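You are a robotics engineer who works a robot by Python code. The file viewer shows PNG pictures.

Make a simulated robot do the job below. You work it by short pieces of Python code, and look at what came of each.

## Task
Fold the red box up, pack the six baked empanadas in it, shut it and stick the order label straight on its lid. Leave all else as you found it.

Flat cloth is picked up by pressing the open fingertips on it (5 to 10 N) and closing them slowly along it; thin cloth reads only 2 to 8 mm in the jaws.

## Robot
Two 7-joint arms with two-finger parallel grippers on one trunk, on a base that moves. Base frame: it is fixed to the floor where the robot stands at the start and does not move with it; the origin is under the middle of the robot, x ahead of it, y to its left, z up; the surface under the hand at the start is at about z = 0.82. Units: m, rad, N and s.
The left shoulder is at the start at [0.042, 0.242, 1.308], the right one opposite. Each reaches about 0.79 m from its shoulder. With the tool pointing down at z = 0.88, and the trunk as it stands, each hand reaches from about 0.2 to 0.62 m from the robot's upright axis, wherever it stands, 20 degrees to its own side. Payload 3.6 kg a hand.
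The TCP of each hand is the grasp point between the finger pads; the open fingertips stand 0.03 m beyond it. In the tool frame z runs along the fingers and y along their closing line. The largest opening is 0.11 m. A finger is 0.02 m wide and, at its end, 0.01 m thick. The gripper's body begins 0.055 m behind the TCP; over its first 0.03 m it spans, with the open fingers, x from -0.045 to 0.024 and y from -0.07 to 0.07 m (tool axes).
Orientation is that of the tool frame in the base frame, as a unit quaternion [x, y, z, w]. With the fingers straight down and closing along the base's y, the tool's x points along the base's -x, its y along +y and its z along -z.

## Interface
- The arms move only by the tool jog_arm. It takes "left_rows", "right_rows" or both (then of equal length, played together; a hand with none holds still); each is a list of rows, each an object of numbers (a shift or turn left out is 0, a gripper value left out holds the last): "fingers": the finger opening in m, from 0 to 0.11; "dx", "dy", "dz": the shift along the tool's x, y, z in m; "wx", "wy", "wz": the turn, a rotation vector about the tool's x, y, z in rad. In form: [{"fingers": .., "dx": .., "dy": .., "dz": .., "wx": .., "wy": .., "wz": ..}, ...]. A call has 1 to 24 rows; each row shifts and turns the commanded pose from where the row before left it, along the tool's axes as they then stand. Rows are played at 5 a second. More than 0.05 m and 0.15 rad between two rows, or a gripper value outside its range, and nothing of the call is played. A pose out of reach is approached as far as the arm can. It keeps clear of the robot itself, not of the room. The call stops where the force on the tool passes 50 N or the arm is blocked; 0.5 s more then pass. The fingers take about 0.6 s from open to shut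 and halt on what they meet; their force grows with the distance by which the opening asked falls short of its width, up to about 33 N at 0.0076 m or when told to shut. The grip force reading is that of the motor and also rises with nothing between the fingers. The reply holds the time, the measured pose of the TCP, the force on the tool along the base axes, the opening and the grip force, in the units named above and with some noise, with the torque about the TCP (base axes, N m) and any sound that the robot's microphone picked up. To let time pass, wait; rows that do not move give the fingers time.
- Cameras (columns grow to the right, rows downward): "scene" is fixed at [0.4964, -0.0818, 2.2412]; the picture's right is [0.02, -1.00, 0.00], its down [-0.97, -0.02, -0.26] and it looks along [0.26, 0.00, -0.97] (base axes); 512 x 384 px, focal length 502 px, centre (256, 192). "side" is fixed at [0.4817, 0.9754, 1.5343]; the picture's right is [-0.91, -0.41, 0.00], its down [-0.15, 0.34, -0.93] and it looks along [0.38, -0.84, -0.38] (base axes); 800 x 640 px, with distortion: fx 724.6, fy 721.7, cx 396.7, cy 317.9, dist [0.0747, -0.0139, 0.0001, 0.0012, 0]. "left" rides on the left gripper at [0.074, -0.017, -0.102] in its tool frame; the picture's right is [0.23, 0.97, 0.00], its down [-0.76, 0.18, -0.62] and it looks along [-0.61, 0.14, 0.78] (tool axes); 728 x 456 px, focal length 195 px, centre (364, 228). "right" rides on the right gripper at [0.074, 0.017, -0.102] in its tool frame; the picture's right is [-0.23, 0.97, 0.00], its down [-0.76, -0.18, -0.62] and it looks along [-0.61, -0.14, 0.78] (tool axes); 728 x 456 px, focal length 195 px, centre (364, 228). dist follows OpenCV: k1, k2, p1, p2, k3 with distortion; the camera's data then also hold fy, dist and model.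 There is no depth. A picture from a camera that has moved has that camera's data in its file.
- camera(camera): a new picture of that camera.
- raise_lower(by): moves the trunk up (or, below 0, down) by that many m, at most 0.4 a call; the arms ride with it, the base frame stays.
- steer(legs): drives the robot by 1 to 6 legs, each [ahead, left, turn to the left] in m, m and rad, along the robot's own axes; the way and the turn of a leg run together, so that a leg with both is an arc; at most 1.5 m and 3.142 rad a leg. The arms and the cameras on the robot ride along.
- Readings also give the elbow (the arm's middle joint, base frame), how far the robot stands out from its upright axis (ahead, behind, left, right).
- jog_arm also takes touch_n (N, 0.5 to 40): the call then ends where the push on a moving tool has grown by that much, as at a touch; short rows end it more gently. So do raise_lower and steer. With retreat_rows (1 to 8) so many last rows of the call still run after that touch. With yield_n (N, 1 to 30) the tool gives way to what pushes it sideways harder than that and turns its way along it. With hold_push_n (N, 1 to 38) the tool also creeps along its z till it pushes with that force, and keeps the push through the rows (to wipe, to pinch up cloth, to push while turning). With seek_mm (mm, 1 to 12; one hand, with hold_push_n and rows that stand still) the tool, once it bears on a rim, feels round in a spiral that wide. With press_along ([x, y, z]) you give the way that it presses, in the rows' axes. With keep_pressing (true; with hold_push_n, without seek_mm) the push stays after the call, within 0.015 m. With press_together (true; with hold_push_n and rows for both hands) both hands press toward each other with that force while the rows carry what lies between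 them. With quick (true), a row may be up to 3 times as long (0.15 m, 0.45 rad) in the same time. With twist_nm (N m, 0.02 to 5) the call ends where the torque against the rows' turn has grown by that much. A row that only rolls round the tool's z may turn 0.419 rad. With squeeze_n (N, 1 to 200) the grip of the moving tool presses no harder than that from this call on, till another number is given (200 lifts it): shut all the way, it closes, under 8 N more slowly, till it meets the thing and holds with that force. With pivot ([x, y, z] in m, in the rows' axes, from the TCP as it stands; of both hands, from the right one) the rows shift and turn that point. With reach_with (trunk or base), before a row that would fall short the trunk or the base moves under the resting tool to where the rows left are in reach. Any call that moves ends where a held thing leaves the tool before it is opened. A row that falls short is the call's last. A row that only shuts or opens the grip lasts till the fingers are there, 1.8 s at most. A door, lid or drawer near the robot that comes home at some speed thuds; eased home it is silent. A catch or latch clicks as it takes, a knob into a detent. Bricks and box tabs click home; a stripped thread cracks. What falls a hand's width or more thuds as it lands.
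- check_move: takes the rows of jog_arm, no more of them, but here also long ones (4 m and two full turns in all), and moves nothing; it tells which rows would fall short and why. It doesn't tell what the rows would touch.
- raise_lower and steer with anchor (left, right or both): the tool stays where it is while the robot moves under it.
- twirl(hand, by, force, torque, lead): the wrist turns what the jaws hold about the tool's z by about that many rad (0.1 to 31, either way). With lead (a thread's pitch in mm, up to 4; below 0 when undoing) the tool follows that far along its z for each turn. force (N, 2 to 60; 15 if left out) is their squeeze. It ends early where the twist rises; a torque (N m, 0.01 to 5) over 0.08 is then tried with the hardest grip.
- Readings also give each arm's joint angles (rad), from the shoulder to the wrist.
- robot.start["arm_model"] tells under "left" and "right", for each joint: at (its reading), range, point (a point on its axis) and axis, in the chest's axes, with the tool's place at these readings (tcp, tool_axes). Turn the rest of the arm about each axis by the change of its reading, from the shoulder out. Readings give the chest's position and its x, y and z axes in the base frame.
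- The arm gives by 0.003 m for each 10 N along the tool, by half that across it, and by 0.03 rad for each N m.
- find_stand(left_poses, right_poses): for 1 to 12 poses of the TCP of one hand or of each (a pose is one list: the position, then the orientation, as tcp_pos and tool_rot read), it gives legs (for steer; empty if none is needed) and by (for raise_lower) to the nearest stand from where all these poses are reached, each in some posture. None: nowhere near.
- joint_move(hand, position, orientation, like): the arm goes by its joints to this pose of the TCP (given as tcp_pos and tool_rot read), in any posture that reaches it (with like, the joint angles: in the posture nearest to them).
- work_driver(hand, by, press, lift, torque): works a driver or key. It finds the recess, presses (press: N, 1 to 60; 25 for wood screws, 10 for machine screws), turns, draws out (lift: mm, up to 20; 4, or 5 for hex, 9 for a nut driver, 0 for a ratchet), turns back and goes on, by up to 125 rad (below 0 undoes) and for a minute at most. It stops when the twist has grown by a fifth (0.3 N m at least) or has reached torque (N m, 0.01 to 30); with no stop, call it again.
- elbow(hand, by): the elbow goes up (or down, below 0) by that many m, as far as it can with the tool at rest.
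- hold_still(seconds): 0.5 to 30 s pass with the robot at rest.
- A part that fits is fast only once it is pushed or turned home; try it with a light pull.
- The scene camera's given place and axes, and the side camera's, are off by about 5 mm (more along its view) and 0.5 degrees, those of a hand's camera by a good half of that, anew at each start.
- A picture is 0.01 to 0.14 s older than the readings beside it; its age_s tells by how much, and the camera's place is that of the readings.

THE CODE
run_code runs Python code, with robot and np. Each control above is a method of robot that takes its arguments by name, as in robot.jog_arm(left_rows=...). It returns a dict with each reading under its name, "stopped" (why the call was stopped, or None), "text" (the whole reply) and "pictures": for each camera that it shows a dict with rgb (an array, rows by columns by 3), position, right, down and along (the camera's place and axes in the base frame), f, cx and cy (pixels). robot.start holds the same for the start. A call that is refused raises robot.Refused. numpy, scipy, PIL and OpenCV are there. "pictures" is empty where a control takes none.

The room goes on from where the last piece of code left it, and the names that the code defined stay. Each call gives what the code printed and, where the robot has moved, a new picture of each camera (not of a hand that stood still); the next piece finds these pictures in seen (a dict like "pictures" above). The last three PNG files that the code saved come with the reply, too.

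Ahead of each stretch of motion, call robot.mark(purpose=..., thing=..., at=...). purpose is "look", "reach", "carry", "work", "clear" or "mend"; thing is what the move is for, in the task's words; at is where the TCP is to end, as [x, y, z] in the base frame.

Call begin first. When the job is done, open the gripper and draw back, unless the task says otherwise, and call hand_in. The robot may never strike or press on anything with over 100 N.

Request:
begin()

```text
The code runs in /workdir/runs/start0.
t: 0.0
left_tcp_pos: [0.3873, 0.3304, 1.0008]
left_tool_rot: [0.0, 1.0, 0.0, 0.0]
left_ft_force: [-0.1, 1.0, 0.5]
left_ft_torque: [0.01, 0.01, -0.02]
left_width: 0.1101
left_gripper_force: 0.2
left_joint angles: [0.707, 1.08, -0.829, 1.997, 1.827, -1.988, 1.407]
left_elbow: [0.1568, 0.5069, 1.1872]
right_tcp_pos: [0.3549, -0.397, 1.0415]
right_tool_rot: [-0.001, 1.0, 0.0, 0.0]
right_ft_force: [-0.1, 0.7, 0.5]
right_ft_torque: [0.02, 0.03, 0.01]
right_width: 0.1101
right_gripper_force: 0.0
right_joint angles: [0.227, 0.848, 0.021, 2.068, 2.834, 2.861, 2.248]
right_elbow: [0.1047, -0.4777, 1.1108]
trunk travel left (down, up): [-0.422, 0.341]
robot x, y, heading: [0.0025, -0.0027, -0.003]
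stands out: [0.438, 0.274, 0.583, 0.552]
chest position: [0.0222, 0.0005, 1.3087]
chest axes: [[0.9982, 0.0, -0.0607], [0.0, 1.0, 0.0], [0.0607, 0.0, 0.9982]]
at 0 s; pictures: scene, right, left, side
```

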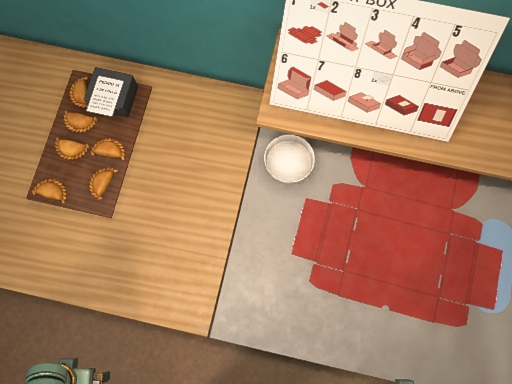

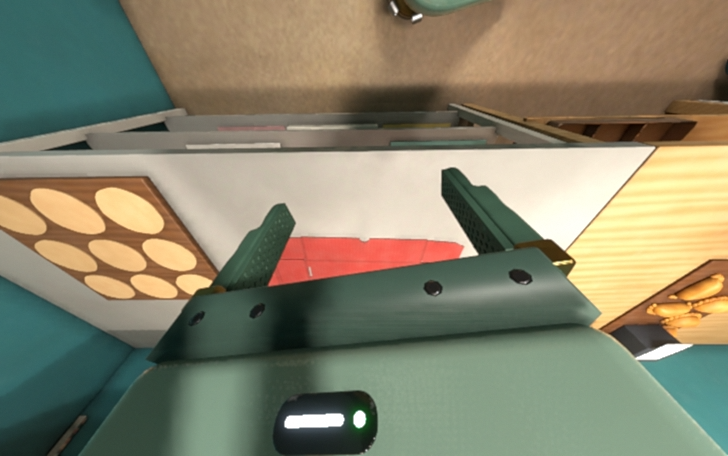

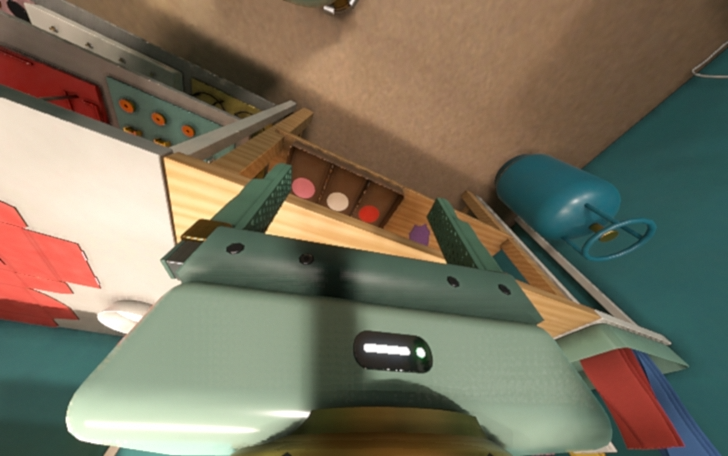

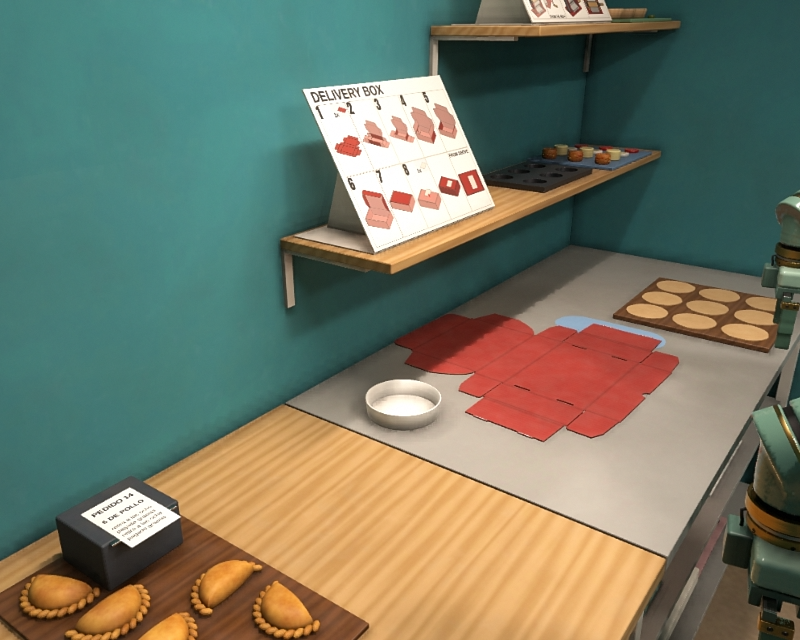

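```python
from PIL import Image
import cv2, json
P=robot.start['pictures']
for k,v in P.items():
    print(k,{a:(b if a!='rgb' else b.shape) for a,b in v.items()})
def crop(img,box,s,name):
    im=Image.fromarray(img).crop(box); im=im.resize((int(im.width*s),int(im.height*s)),Image.LANCZOS); im.save(name)
crop(P['scene']['rgb'],(260,0,512,150),5,'a.png')
crop(P['side']['rgb'],(295,65,505,260),6,'b.png')
crop(P['scene']['rgb'],(256,130,512,340),5,'c.png')
print(robot.start['arm_model'])
print([k for k in robot.start])
```

```text
scene {'position': array([ 0.4964, -0.0818,  2.2412]), 'right': array([ 0.0174, -0.9998,  0.    ]), 'down': array([-0.966 , -0.0168, -0.2578]), 'along': array([ 0.2578,  0.0045, -0.9662]), 'f': 501.5, 'cx': 256.0, 'cy': 192.0, 'age_s': 0.124, 'rgb': (384, 512, 3)}
right {'position': array([ 0.2817, -0.379 ,  1.1427]), 'right': array([ 0.2269,  0.974 , -0.001 ]), 'down': array([ 0.7621, -0.1769,  0.6229]), 'along': array([ 0.6064, -0.142 , -0.7823]), 'f': 195.0, 'cx': 364.0, 'cy': 228.0, 'age_s': 0.109, 'rgb': (456, 728, 3)}
left {'position': array([0.3128, 0.3134, 1.1043]), 'right': array([-2.281e-01,  9.736e-01,  7.000e-04]), 'down': array([0.7622, 0.178 , 0.6223]), 'along': array([ 0.6058,  0.1424, -0.7827]), 'f': 195.0, 'cx': 364.0, 'cy': 228.0, 'age_s': 0.115, 'rgb': (456, 728, 3)}
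side {'position': array([0.4817, 0.9754, 1.5343]), 'right': array([-0.9117, -0.4109,  0.    ]), 'down': array([-0.1549,  0.3438, -0.9262]), 'along': array([ 0.3805, -0.8444, -0.3771]), 'f': 724.6, 'cx': 396.7, 'cy': 317.9, 'fy': 721.7, 'dist': array([ 0.0747, -0.0139,  0.0001,  0.0012,  0.    ]), 'model': 'radial', 'age_s': 0.113, 'rgb': (640, 800, 3)}
{'left': {'at': [0.70721, 1.08106, -0.82886, 1.99718, 1.82666, -1.98741, 1.40604], 'range': [[-1.15192, 2.96706], [-0.40143, 2.56563], [-2.56563, 2.56563], [0.03491, 2.51327], [-2.86234, 2.86234], [-2.86234, 2.86234], [-3.00197, 3.00197]], 'point': [[0.0195, 0.1737, 0.0002], [0.0195, 0.2417, 0.0002], [0.0482, 0.3243, -0.0332], [0.1422, 0.5069, -0.1129], [0.2285, 0.4634, -0.1141], [0.3707, 0.3301, -0.095], [0.3741, 0.3301, -0.1499]], 'axis': [[0.0, -1.0, 0.0], [0.76, 0.0, 0.6499], [-0.3057, -0.8824, 0.3575], [-0.1727, -0.3179, -0.9323], [-0.726, 0.6807, -0.0976], [-0.8829, -0.1427, 0.4473], [-0.0608, 0.0, 0.9982]], 'slides': [False, False, False, False, False, False, False], 'tcp': [0.3823, 0.3301, -0.2846], 'tool_axes': [[-0.9982, -0.0009, -0.0608], [-0.0009, 1.0, -0.0001], [0.0608, 0.0, -0.9982]]}, 'right': {'at': [0.22689, 0.84823, 0.02112, 2.06752, 2.83354, 2.86007, 2.24833], 'range': [[-1.15192, 2.96706], [-0.40143, 2.56563], [-2.56563, 2.56563], [0.03491, 2.51327], [-2.86234, 2.86234], [-2.86234, 2.86234], [-3.00197, 3.00197]], 'point': [[0.0195, -0.1737, 0.0002], [0.0195, -0.2417, 0.0002], [0.0335, -0.3119, -0.0601], [0.0943, -0.4761, -0.1938], [0.1837, -0.4638, -0.1591], [0.3369, -0.3962, -0.0576], [0.3402, -0.3962, -0.1125]], 'axis': [[0.0, -1.0, 0.0], [-0.9743, 0.0, -0.2253], [0.149, -0.7501, -0.6443], [-0.1896, -0.6611, 0.7259], [0.7822, 0.3451, 0.5186], [0.7035, 0.5433, -0.4582], [0.0607, 0.0002, -0.9982]], 'slides':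 [False, False, False, False, False, False, False], 'tcp': [0.3484, -0.3961, -0.2472], 'tool_axes': [[-0.9982, -0.0005, -0.0607], [-0.0005, 1.0, 0.0002], [0.0607, 0.0002, -0.9982]]}}
['stopped', 'text', 't', 'left_tcp_pos', 'left_tool_rot', 'left_ft_force', 'left_ft_torque', 'left_width', 'left_gripper_force', 'left_joint angles', 'left_elbow', 'right_tcp_pos', 'right_tool_rot', 'right_ft_force', 'right_ft_torque', 'right_width', 'right_gripper_force', 'right_joint angles', 'right_elbow', 'trunk travel left (down, up)', 'robot x, y, heading', 'stands out', 'chest position', 'chest axes', 'pictures', 'arm_model']
at 0 s; pictures: a.png, b.png, c.png
```

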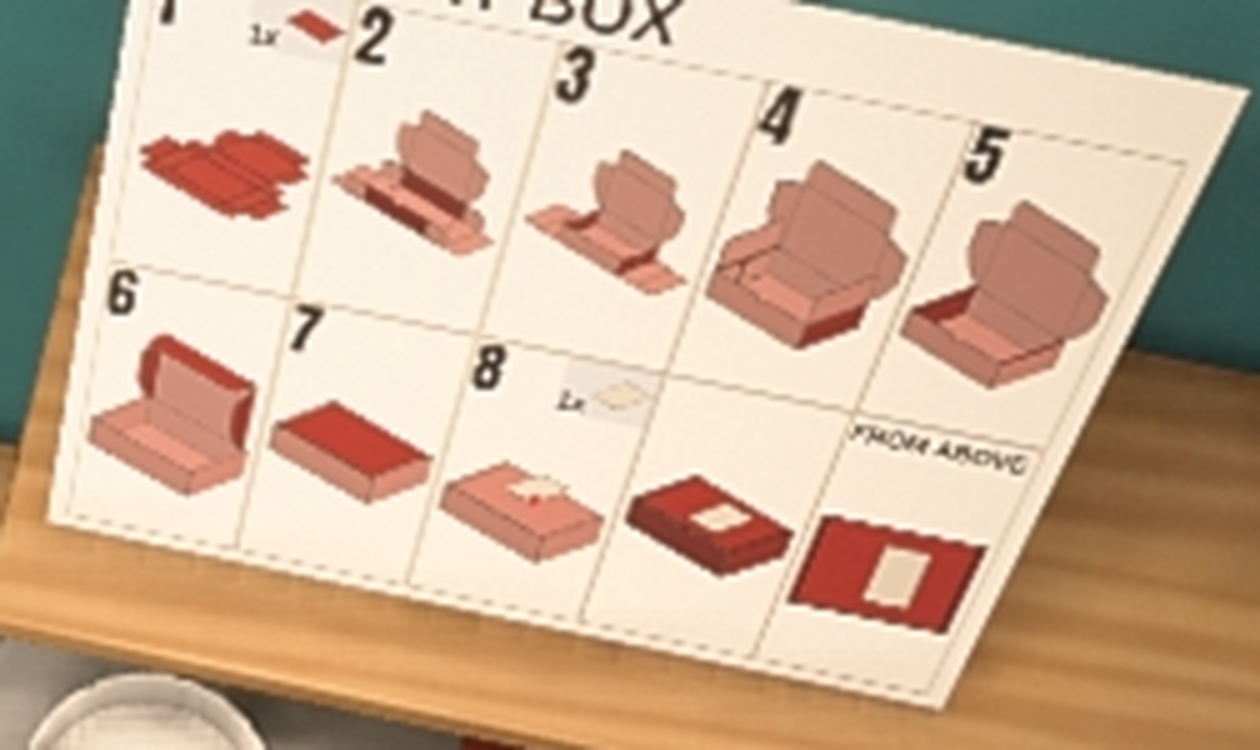

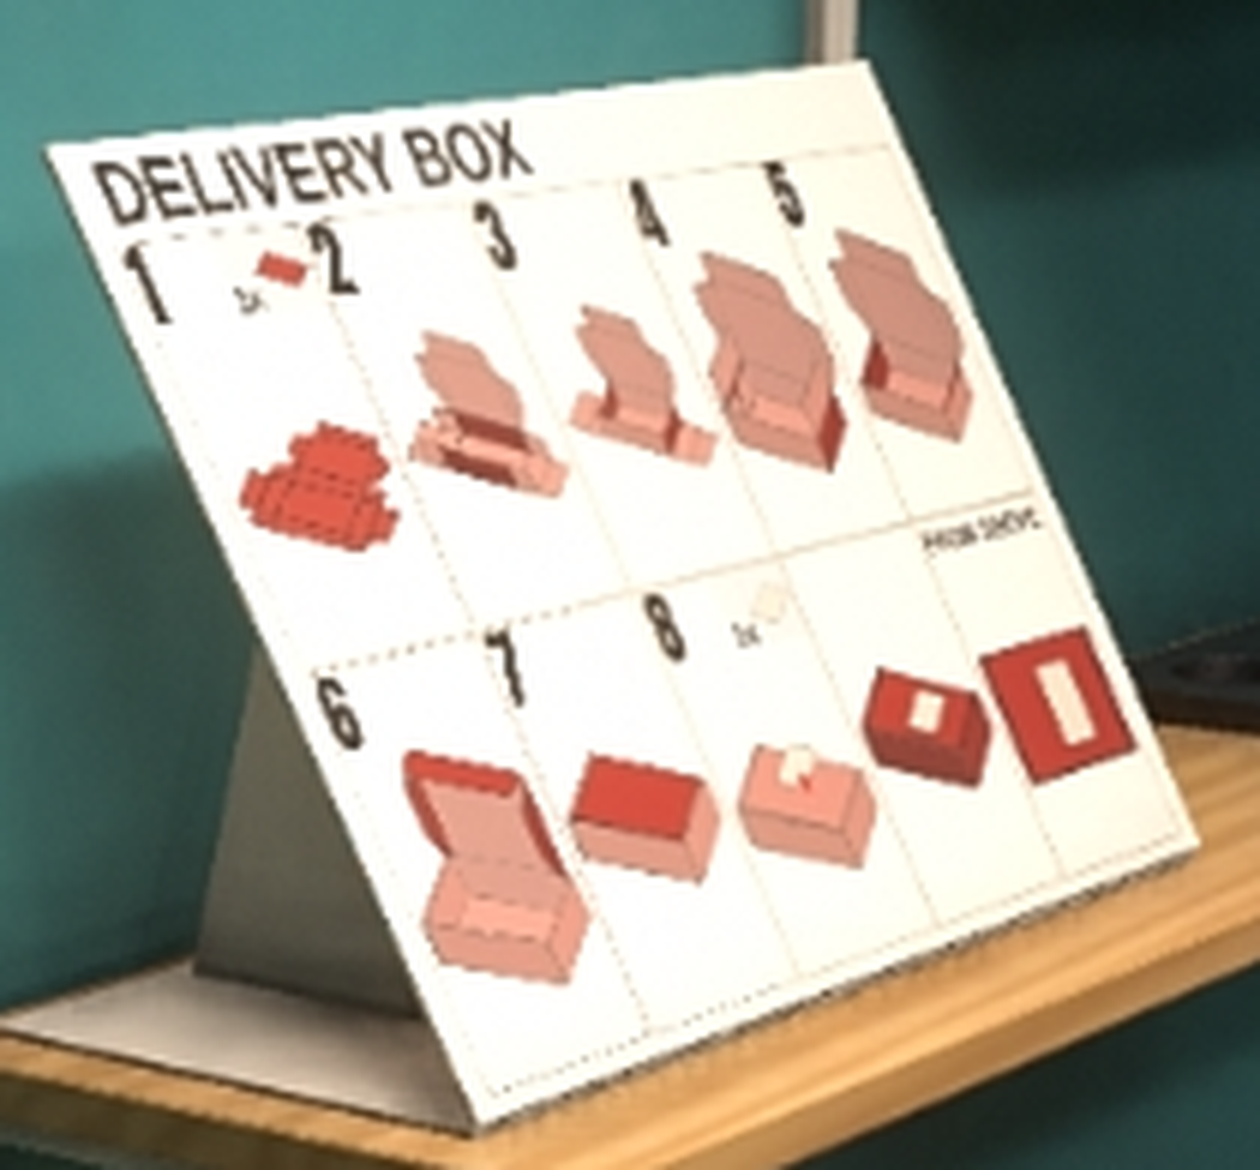

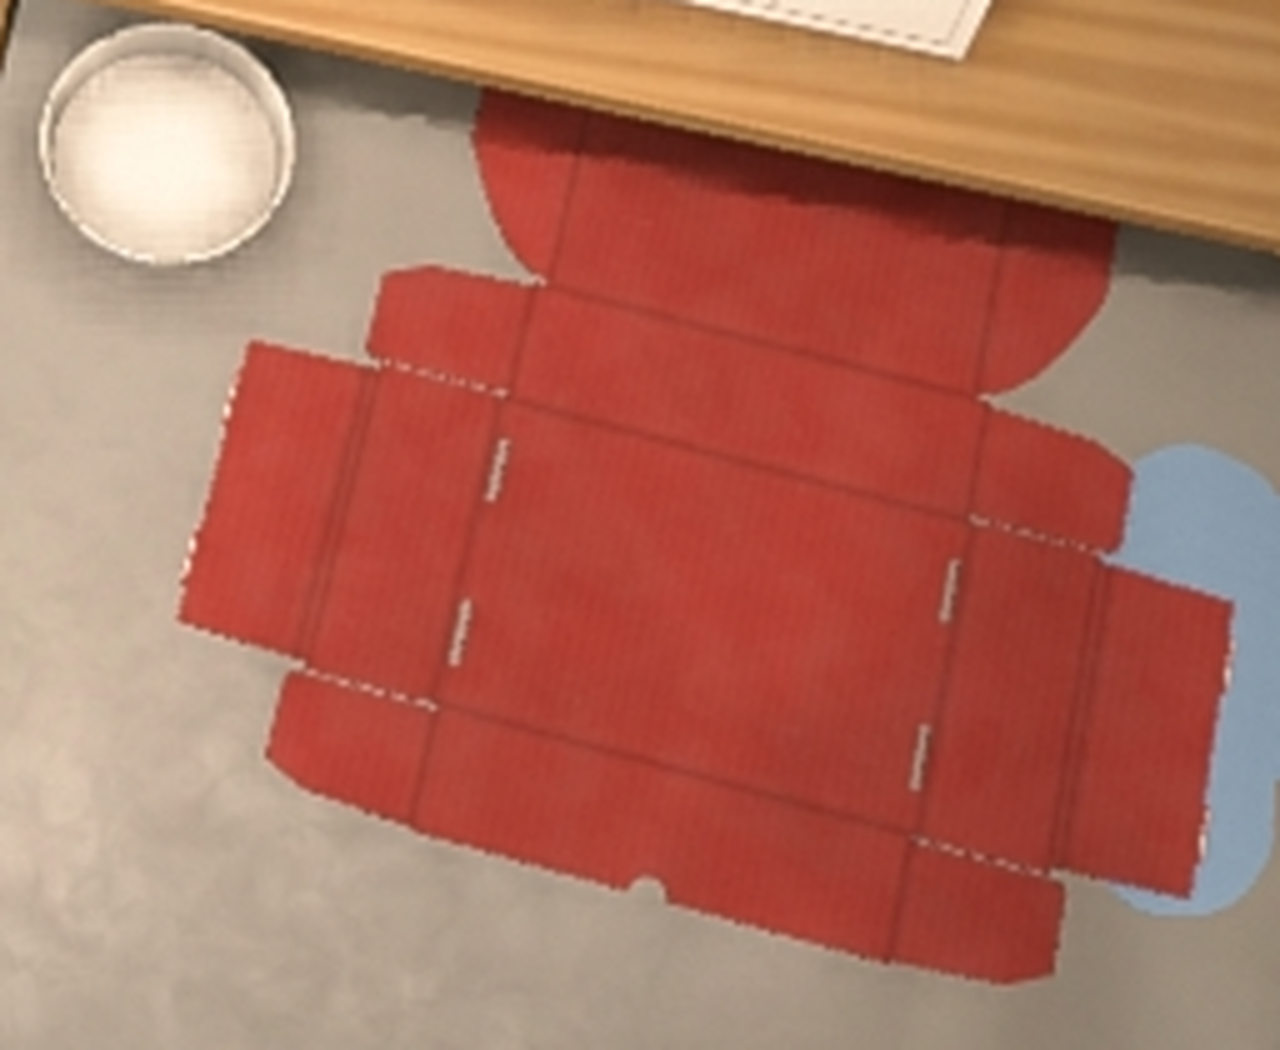

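```python
def avg(cam,n=6):
    ps=[robot.camera(camera=cam)['pictures'][cam] for i in range(n)]
    p=dict(ps[-1]); p['rgb']=np.mean([q['rgb'].astype(float) for q in ps],0).round().astype(np.uint8); return p
SC=avg('scene',8); SD=avg('side',8)
def proj(p,X):
    X=np.asarray(X,float); d=X-p['position']
    x=d@p['right']; y=d@p['down']; z=d@p['along']
    x=x/z; y=y/z
    if 'dist' in p:
        k1,k2,p1,p2,k3=p['dist']; r2=x*x+y*y; c=1+k1*r2+k2*r2*r2+k3*r2**3
        x,y=x*c+2*p1*x*y+p2*(r2+2*x*x), y*c+p1*(r2+2*y*y)+2*p2*x*y
    return np.stack([p['f']*x+p['cx'],p.get('fy',p['f'])*y+p['cy']],-1)
def ray(p,u,v):
    x=(u-p['cx'])/p['f']; y=(v-p['cy'])/p.get('fy',p['f'])
    if 'dist' in p:
        k1,k2,p1,p2,k3=p['dist']; x0,y0=x,y
        for i in range(20):
            r2=x*x+y*y; c=1+k1*r2+k2*r2*r2+k3*r2**3
            x=(x0-2*p1*x*y-p2*(r2+2*x*x))/c; y=(y0-p1*(r2+2*y*y)-2*p2*x*y)/c
    d=x*p['right']+y*p['down']+p['along']; return d/np.linalg.norm(d)
def onz(p,u,v,z):
    d=ray(p,u,v); return p['position']+d*(z-p['position'][2])/d[2]
def tri(obs):
    A=np.zeros((3,3)); b=np.zeros(3)
    for p,u,v in obs:
        d=ray(p,u,v); M=np.eye(3)-np.outer(d,d); A+=M; b+=M@p['position']
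    X=np.linalg.solve(A,b)
    return X,[np.round(proj(p,X)-[u,v],1) for p,u,v in obs]
def ortho(p,x0,x1,y0,y1,z,res=0.001,name=None,grid=0.05):
    xs=np.arange(x1,x0,-res); ys=np.arange(y1,y0,-res)
    X,Y=np.meshgrid(xs,ys,indexing='ij'); uv=proj(p,np.stack([X,Y,np.full_like(X,z)],-1)).astype(np.float32)
    im=cv2.remap(p['rgb'],uv[...,0]-0.5,uv[...,1]-0.5,cv2.INTER_CUBIC)
    im=np.ascontiguousarray(im)
    if grid:
        for gx in np.arange(np.ceil(x0/grid)*grid,x1,grid):
            r=int(round((x1-gx)/res)); cv2.putText(im,'%.2f'%gx,(2,r),0,0.4,(255,255,0),1)
            for gy in np.arange(np.ceil(y0/grid)*grid,y1,grid):
                c=int(round((y1-gy)/res)); cv2.drawMarker(im,(c,r),(0,255,255),cv2.MARKER_CROSS,5,1)
        for gy in np.arange(np.ceil(y0/grid)*grid,y1,grid):
            c=int(round((y1-gy)/res)); cv2.putText(im,'%.2f'%gy,(c-15,12),0,0.4,(255,255,0),1)
    if name: Image.fromarray(im).save(name)
    return im
ortho(SC,0.3,1.3,-0.9,0.1,0.82,0.001,'a.png'); ortho(SD,0.3,1.3,-0.9,0.1,0.82,0.001,'b.png')
crop(SD['rgb'],(380,290,700,460),4,'c.png')
```

```text
at 0 s; pictures: a.png, b.png, c.png
```

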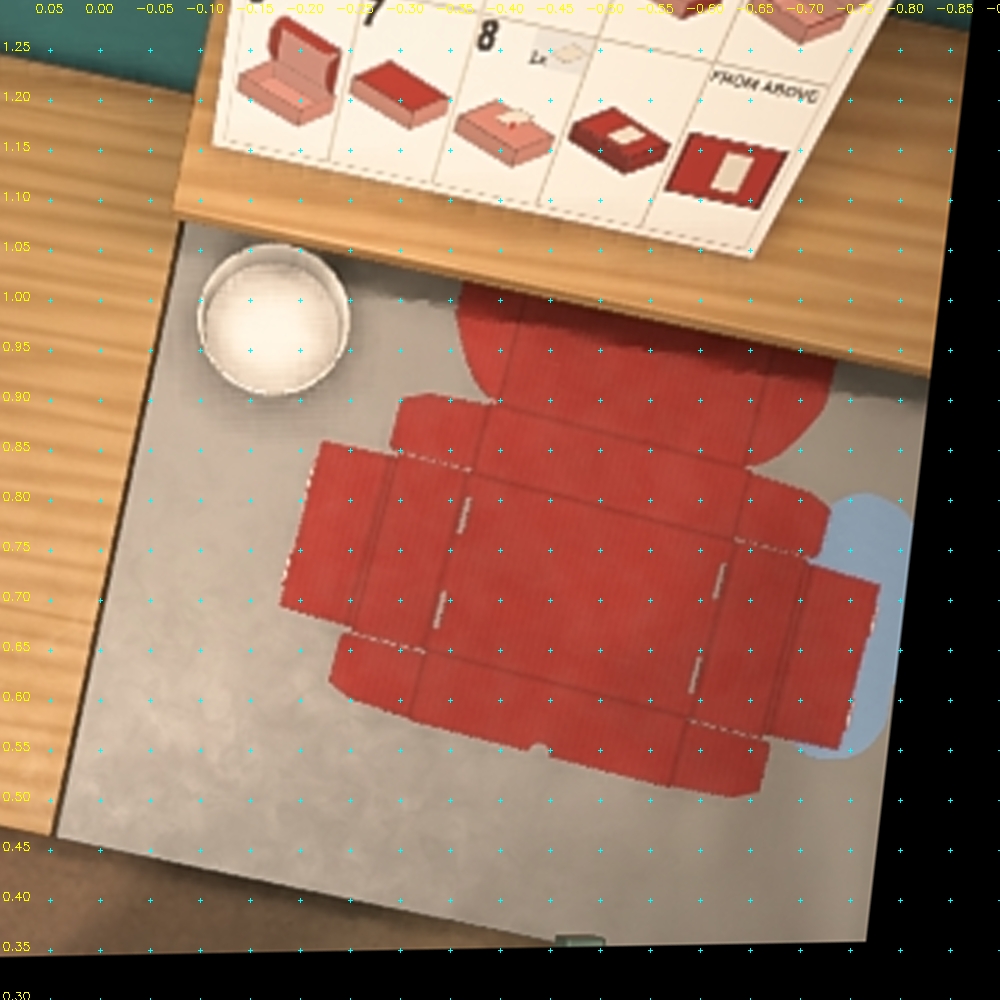

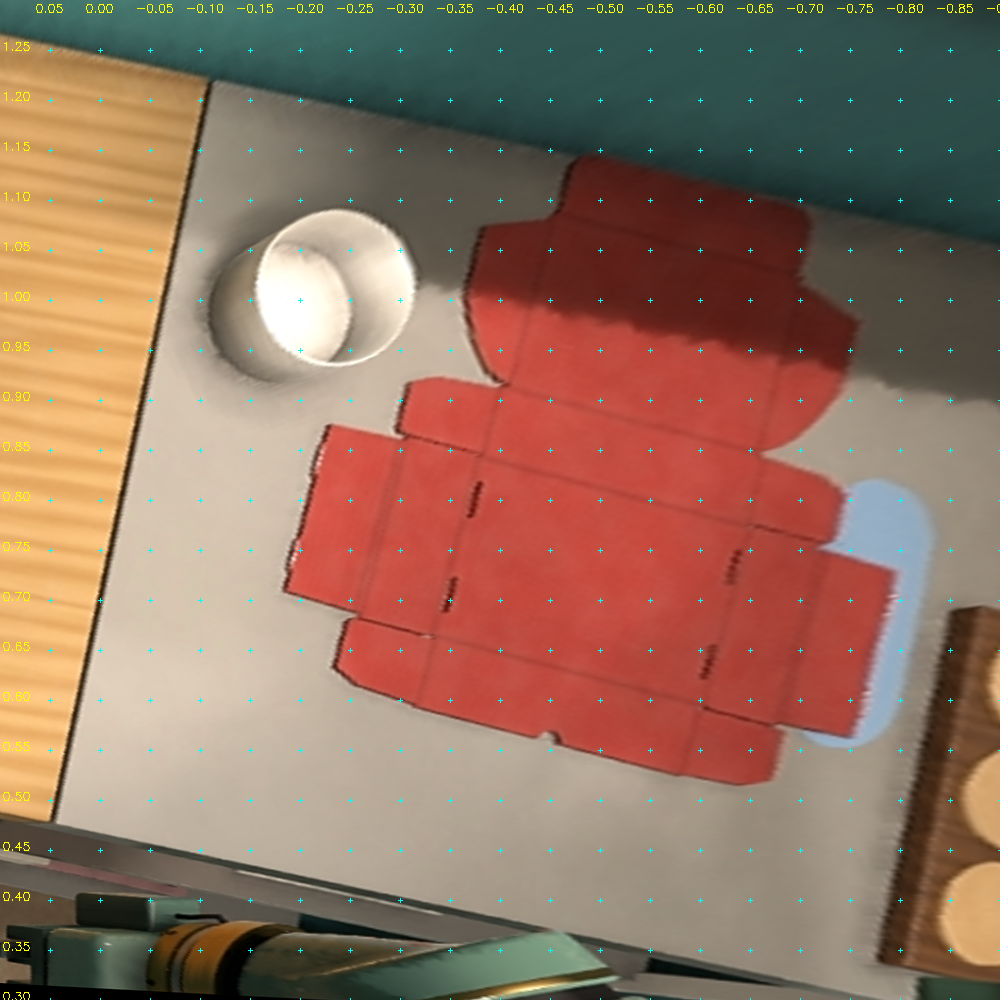

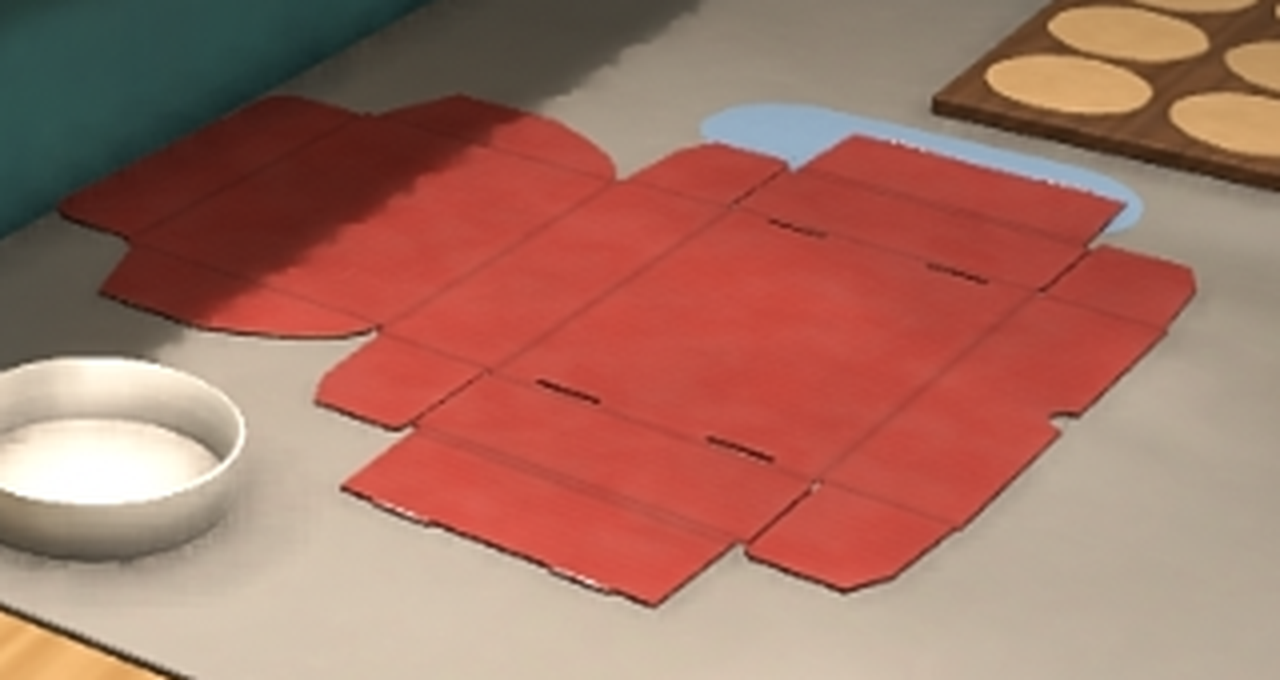

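```python
import datetime
crop(SC['rgb'],(10,50,170,230),6,'a.png')
crop(SD['rgb'],(0,460,380,640),3.5,'b.png')
crop(P['right']['rgb'],(200,120,600,330),3.3,'c.png')
print(tri([(SC,258,124),(SD,390,264)]))
print(tri([(SC,210,337),(SD,667,558)]))
print(tri([(SC,357,209),(SD,502,383)]))
print(tri([(SC,343.3,271.2),(SD,584,411)]))
print(tri([(SC,439.4,298),(SD,640,363)]))
print(tri([(SC,450,234),(SD,564,341)]))
print(tri([(SC,448.5,141.5),(SD,495,206.5)]))
print(tri([(SC,270,104),(SD,375,253)]))
```

```text
(array([ 0.95835662, -0.0759649 ,  1.15802016]), [array([-1.1, -3.9]), array([5.2, 2.2])])
(array([0.47118657, 0.04330858, 0.81657091]), [array([ 0.1, -2.5]), array([4.9, 1.2])])
(array([ 0.83539098, -0.36773752,  0.82514348]), [array([-0.4, -2.4]), array([3.2, 1. ])])
(array([ 0.65612095, -0.32382634,  0.82288501]), [array([-0.3, -2.6]), array([3.8, 0.9])])
(array([ 0.58569248, -0.58682163,  0.82705715]), [array([-0.3, -2.3]), array([3. , 0.6])])
(array([ 0.76379319, -0.62937052,  0.83061338]), [array([-0.3, -1.8]), array([2.2, 0.5])])
(array([ 0.91541631, -0.51279511,  1.16665207]), [array([-0.5, -2.3]), array([2.4, 0.8])])
(array([ 1.00288286, -0.10397229,  1.16491075]), [array([-0.7, -2.6]), array([3.3, 1.5])])
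at 0 s; pictures: a.png, b.png, c.png
```

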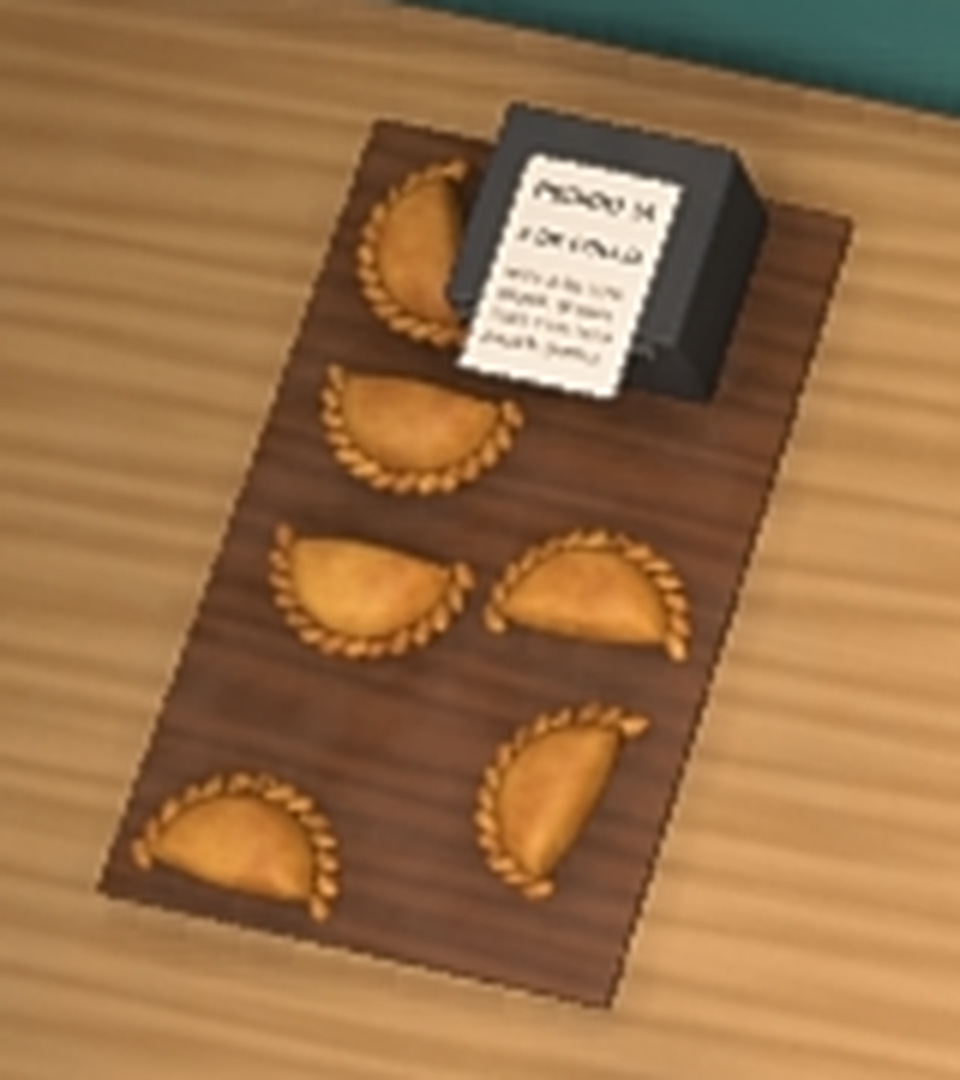

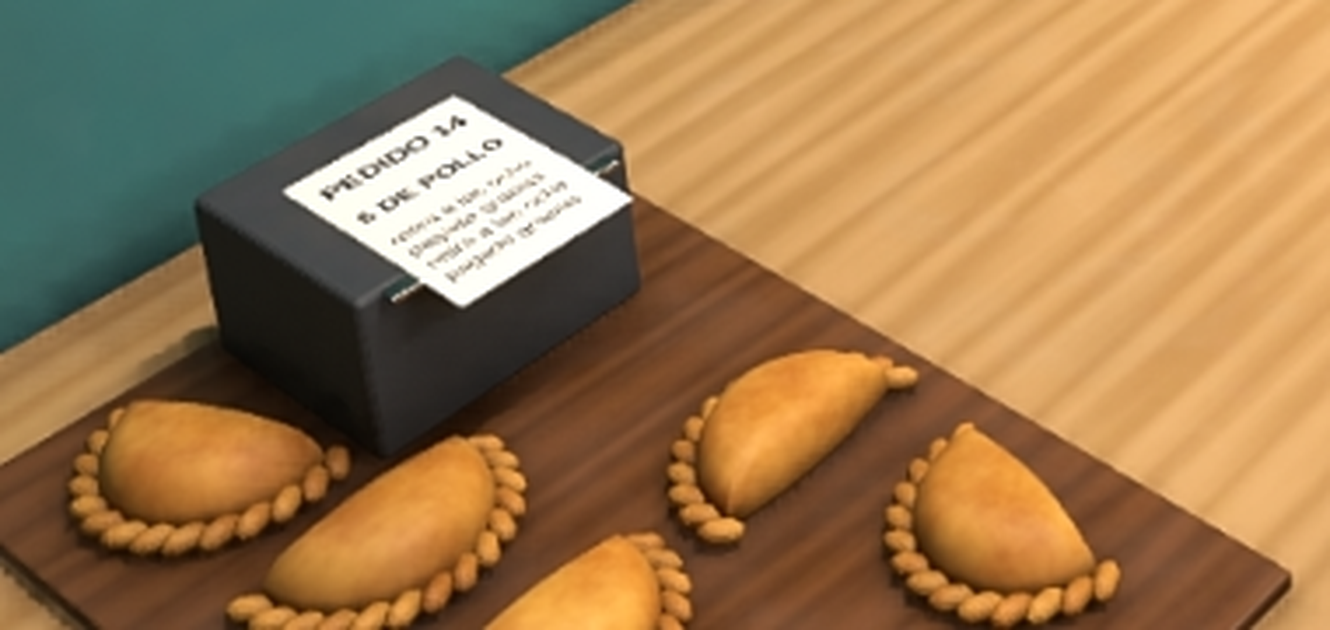

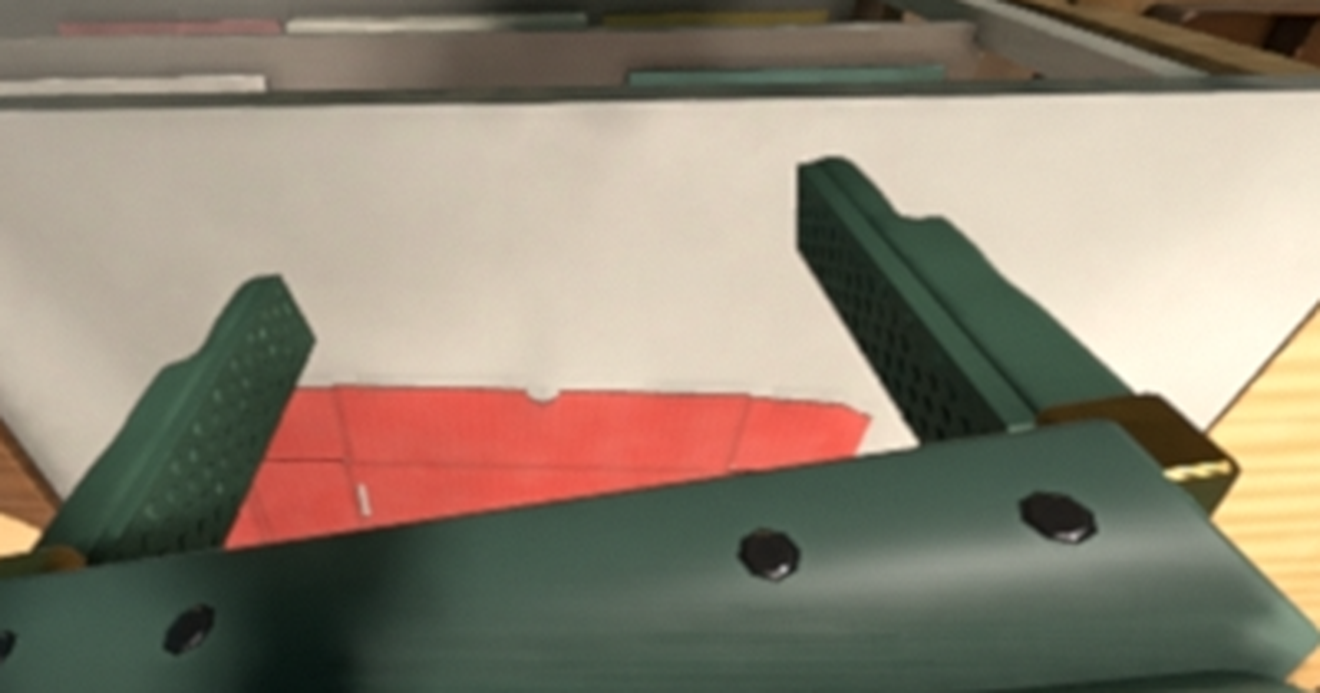

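```python
from scipy.spatial.transform import Rotation as Rot, Slerp
from scipy.optimize import least_squares
RC=avg('right',6); LC=avg('left',6)
print('wheel',onz(RC,405,20,0.05),onz(RC,440,14,0.25),onz(RC,440,14,0.15),onz(LC,340,12,0.05))
crop(RC['rgb'],(330,0,540,60),6,'a.png')
crop(LC['rgb'],(0,130,220,350),5,'b.png')
crop(SD['rgb'],(680,170,800,640),2.5,'c.png')
r=robot.find_stand(left_poses=[[0.70,-0.48,0.86,0,1,0,0]])
print(r['text'])
r=robot.find_stand(left_poses=[[1.15,0.55,0.87,0,1,0,0]])
print(r['text'])
r=robot.check_move(left_rows=[{'dx':-0.4,'dz':0.12}])
print(r['text'])
print([a for a in dir(robot) if not a.startswith('_')])
```

```text
wheel [ 0.16177756 -0.18908463  0.05      ] [ 0.19553813 -0.11614463  0.25      ] [ 0.1858863  -0.08669964  0.15      ] [0.1621078  0.18835608 0.05      ]
legs: [[0.15, -0.3, 0.0], [0.0, 0.0, -0.524]]
by: -0.2
legs: [[0.375, 0.525, 0.0], [0.0, 0.0, -1.047]]
by: -0.2
left hand would fall short: row 1 (row 1: the arm is stretched; short by 0.183 m and 0.0 rad; no clear posture reaches the last pose from here; it does with the base 0.1 m ahead and 0.0 to the left and the trunk moved by -0.3; with reach_with the robot looks for a place from which the rows are in reach)
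['Refused', 'start']
at 0 s; pictures: scene, side, a.png, b.png, c.png
```

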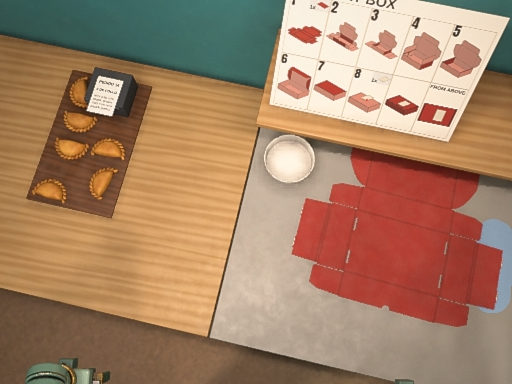

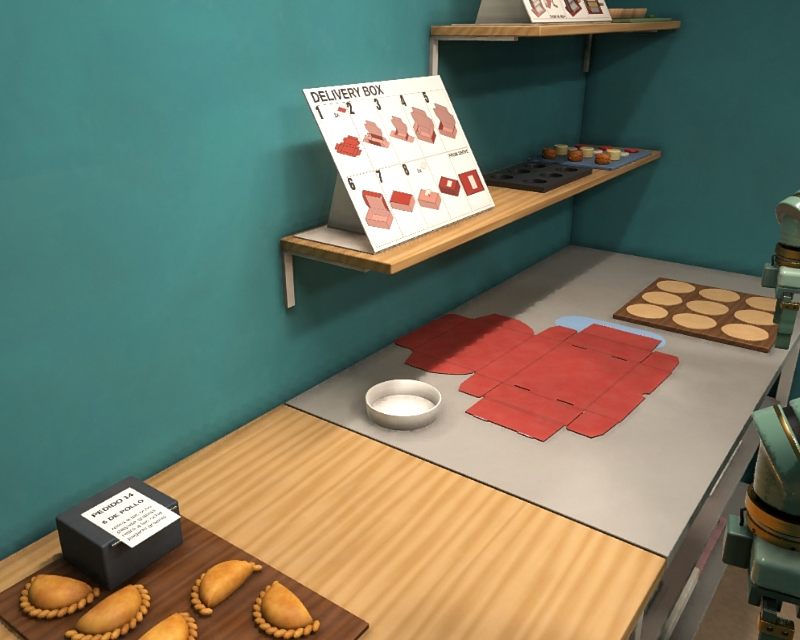

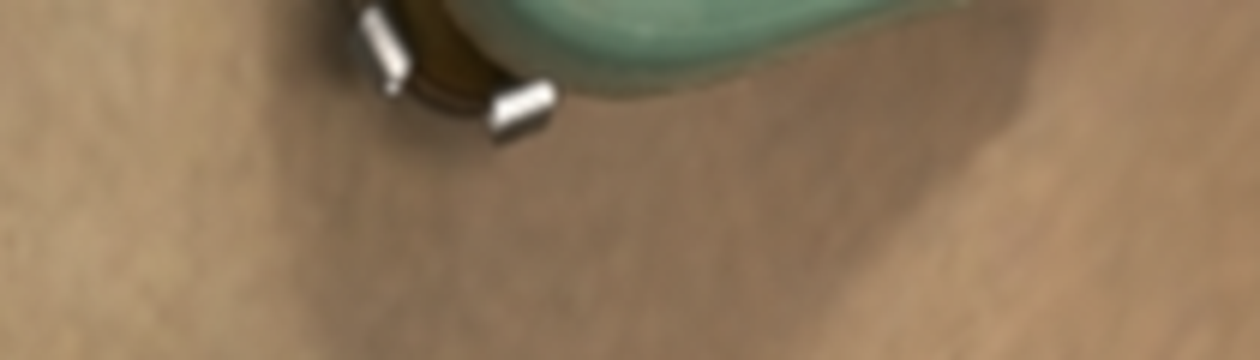

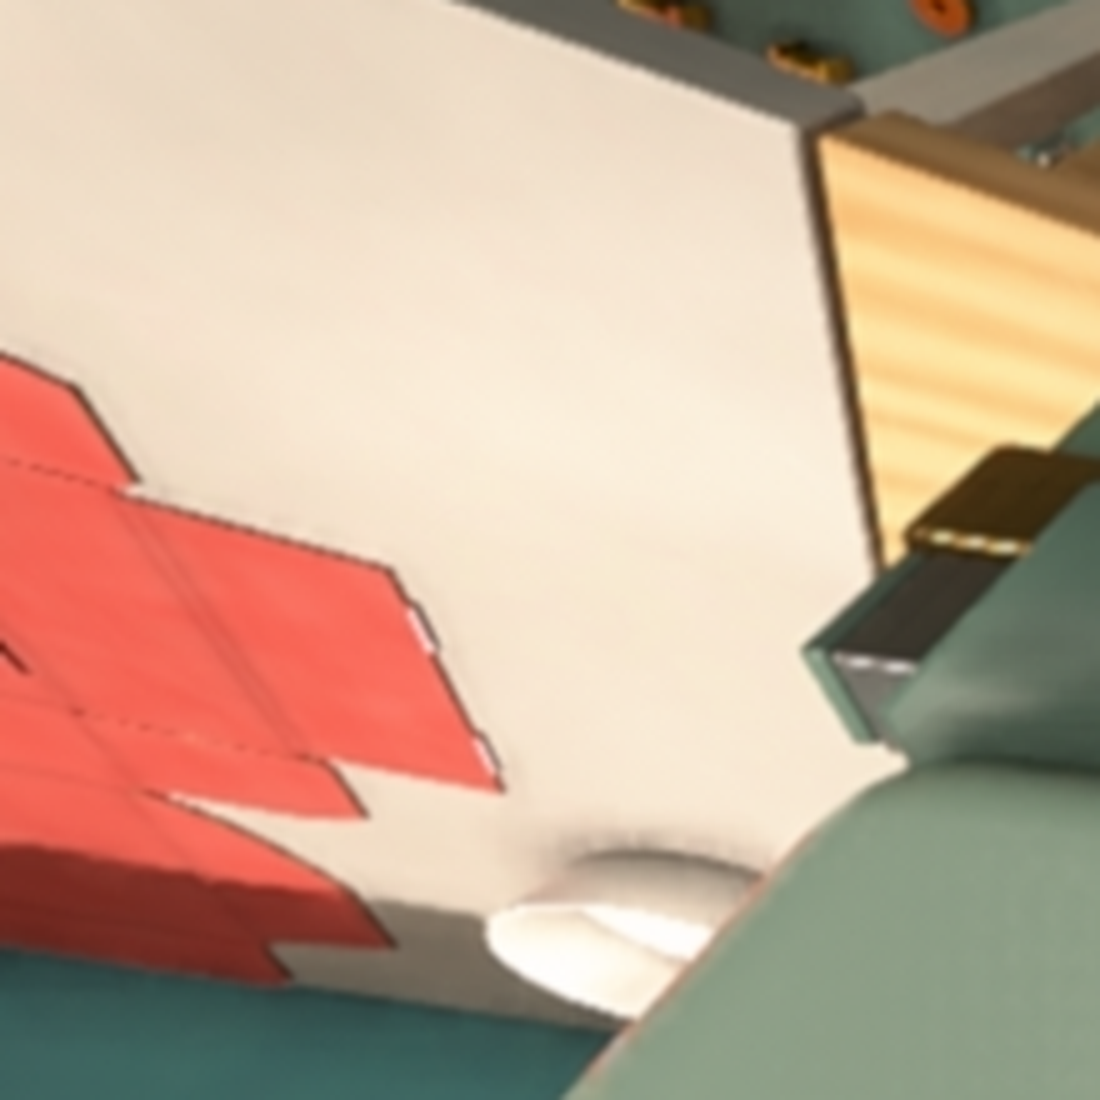

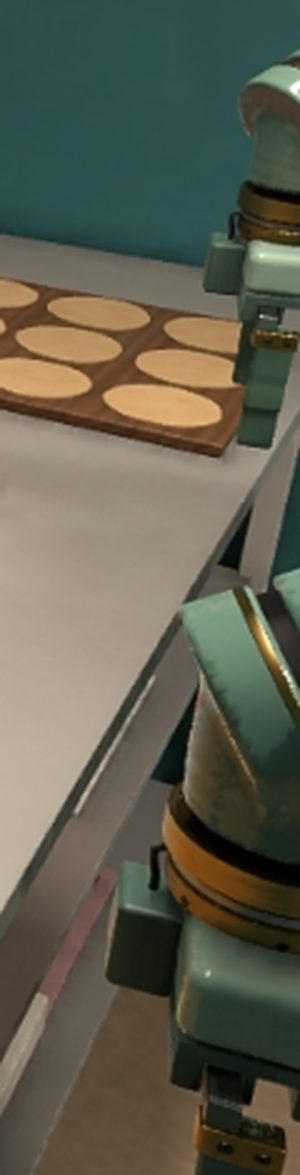

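```python
def frame(o,yaw):
    c,s=np.cos(yaw),np.sin(yaw); T=np.eye(4); T[:3,:3]=[[c,-s,0],[s,c,0],[0,0,1]]; T[:3,3]=o; return T
def tf(T,p): 
    p=np.asarray(p,float); return p@T[:3,:3].T+T[:3,3]
def orthoF(p,T,u0,u1,v0,v1,z=0,res=0.0005,name=None,grid=0.05):
    us=np.arange(u1,u0,-res); vs=np.arange(v1,v0,-res)
    U,V=np.meshgrid(us,vs,indexing='ij'); W=tf(T,np.stack([U,V,np.full_like(U,z)],-1))
    uv=proj(p,W).astype(np.float32)
    uv[((W-p['position'])@p['along'])<0.01]=-10
    im=np.ascontiguousarray(cv2.remap(p['rgb'],uv[...,0]-0.5,uv[...,1]-0.5,cv2.INTER_CUBIC))
    if grid:
        for gx in np.arange(np.ceil(u0/grid)*grid,u1,grid):
            r=int(round((u1-gx)/res)); cv2.putText(im,'%.2f'%gx,(2,r),0,0.4,(255,255,0),1)
            for gy in np.arange(np.ceil(v0/grid)*grid,v1,grid):
                c=int(round((v1-gy)/res)); cv2.drawMarker(im,(c,r),(0,255,255),cv2.MARKER_CROSS,5,1)
        for gy in np.arange(np.ceil(v0/grid)*grid,v1,grid):
            c=int(round((v1-gy)/res)); cv2.putText(im,'%.2f'%gy,(c-15,12),0,0.4,(255,255,0),1)
    if name: Image.fromarray(im).save(name)
    return im
B0=frame([0.704,-0.481,0.823],np.radians(-14.4))
orthoF(SC,B0,-0.2,0.45,-0.325,0.325,name='a.png')
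B0s=frame([0.716,-0.487,0.823],np.radians(-14.4))
orthoF(SD,B0s,-0.2,0.45,-0.325,0.325,name='b.png')
orthoF(RC,B0,-0.4,0.0,-0.325,0.325,name='c.png')
```

```text
at 0 s; pictures: a.png, b.png, c.png
```

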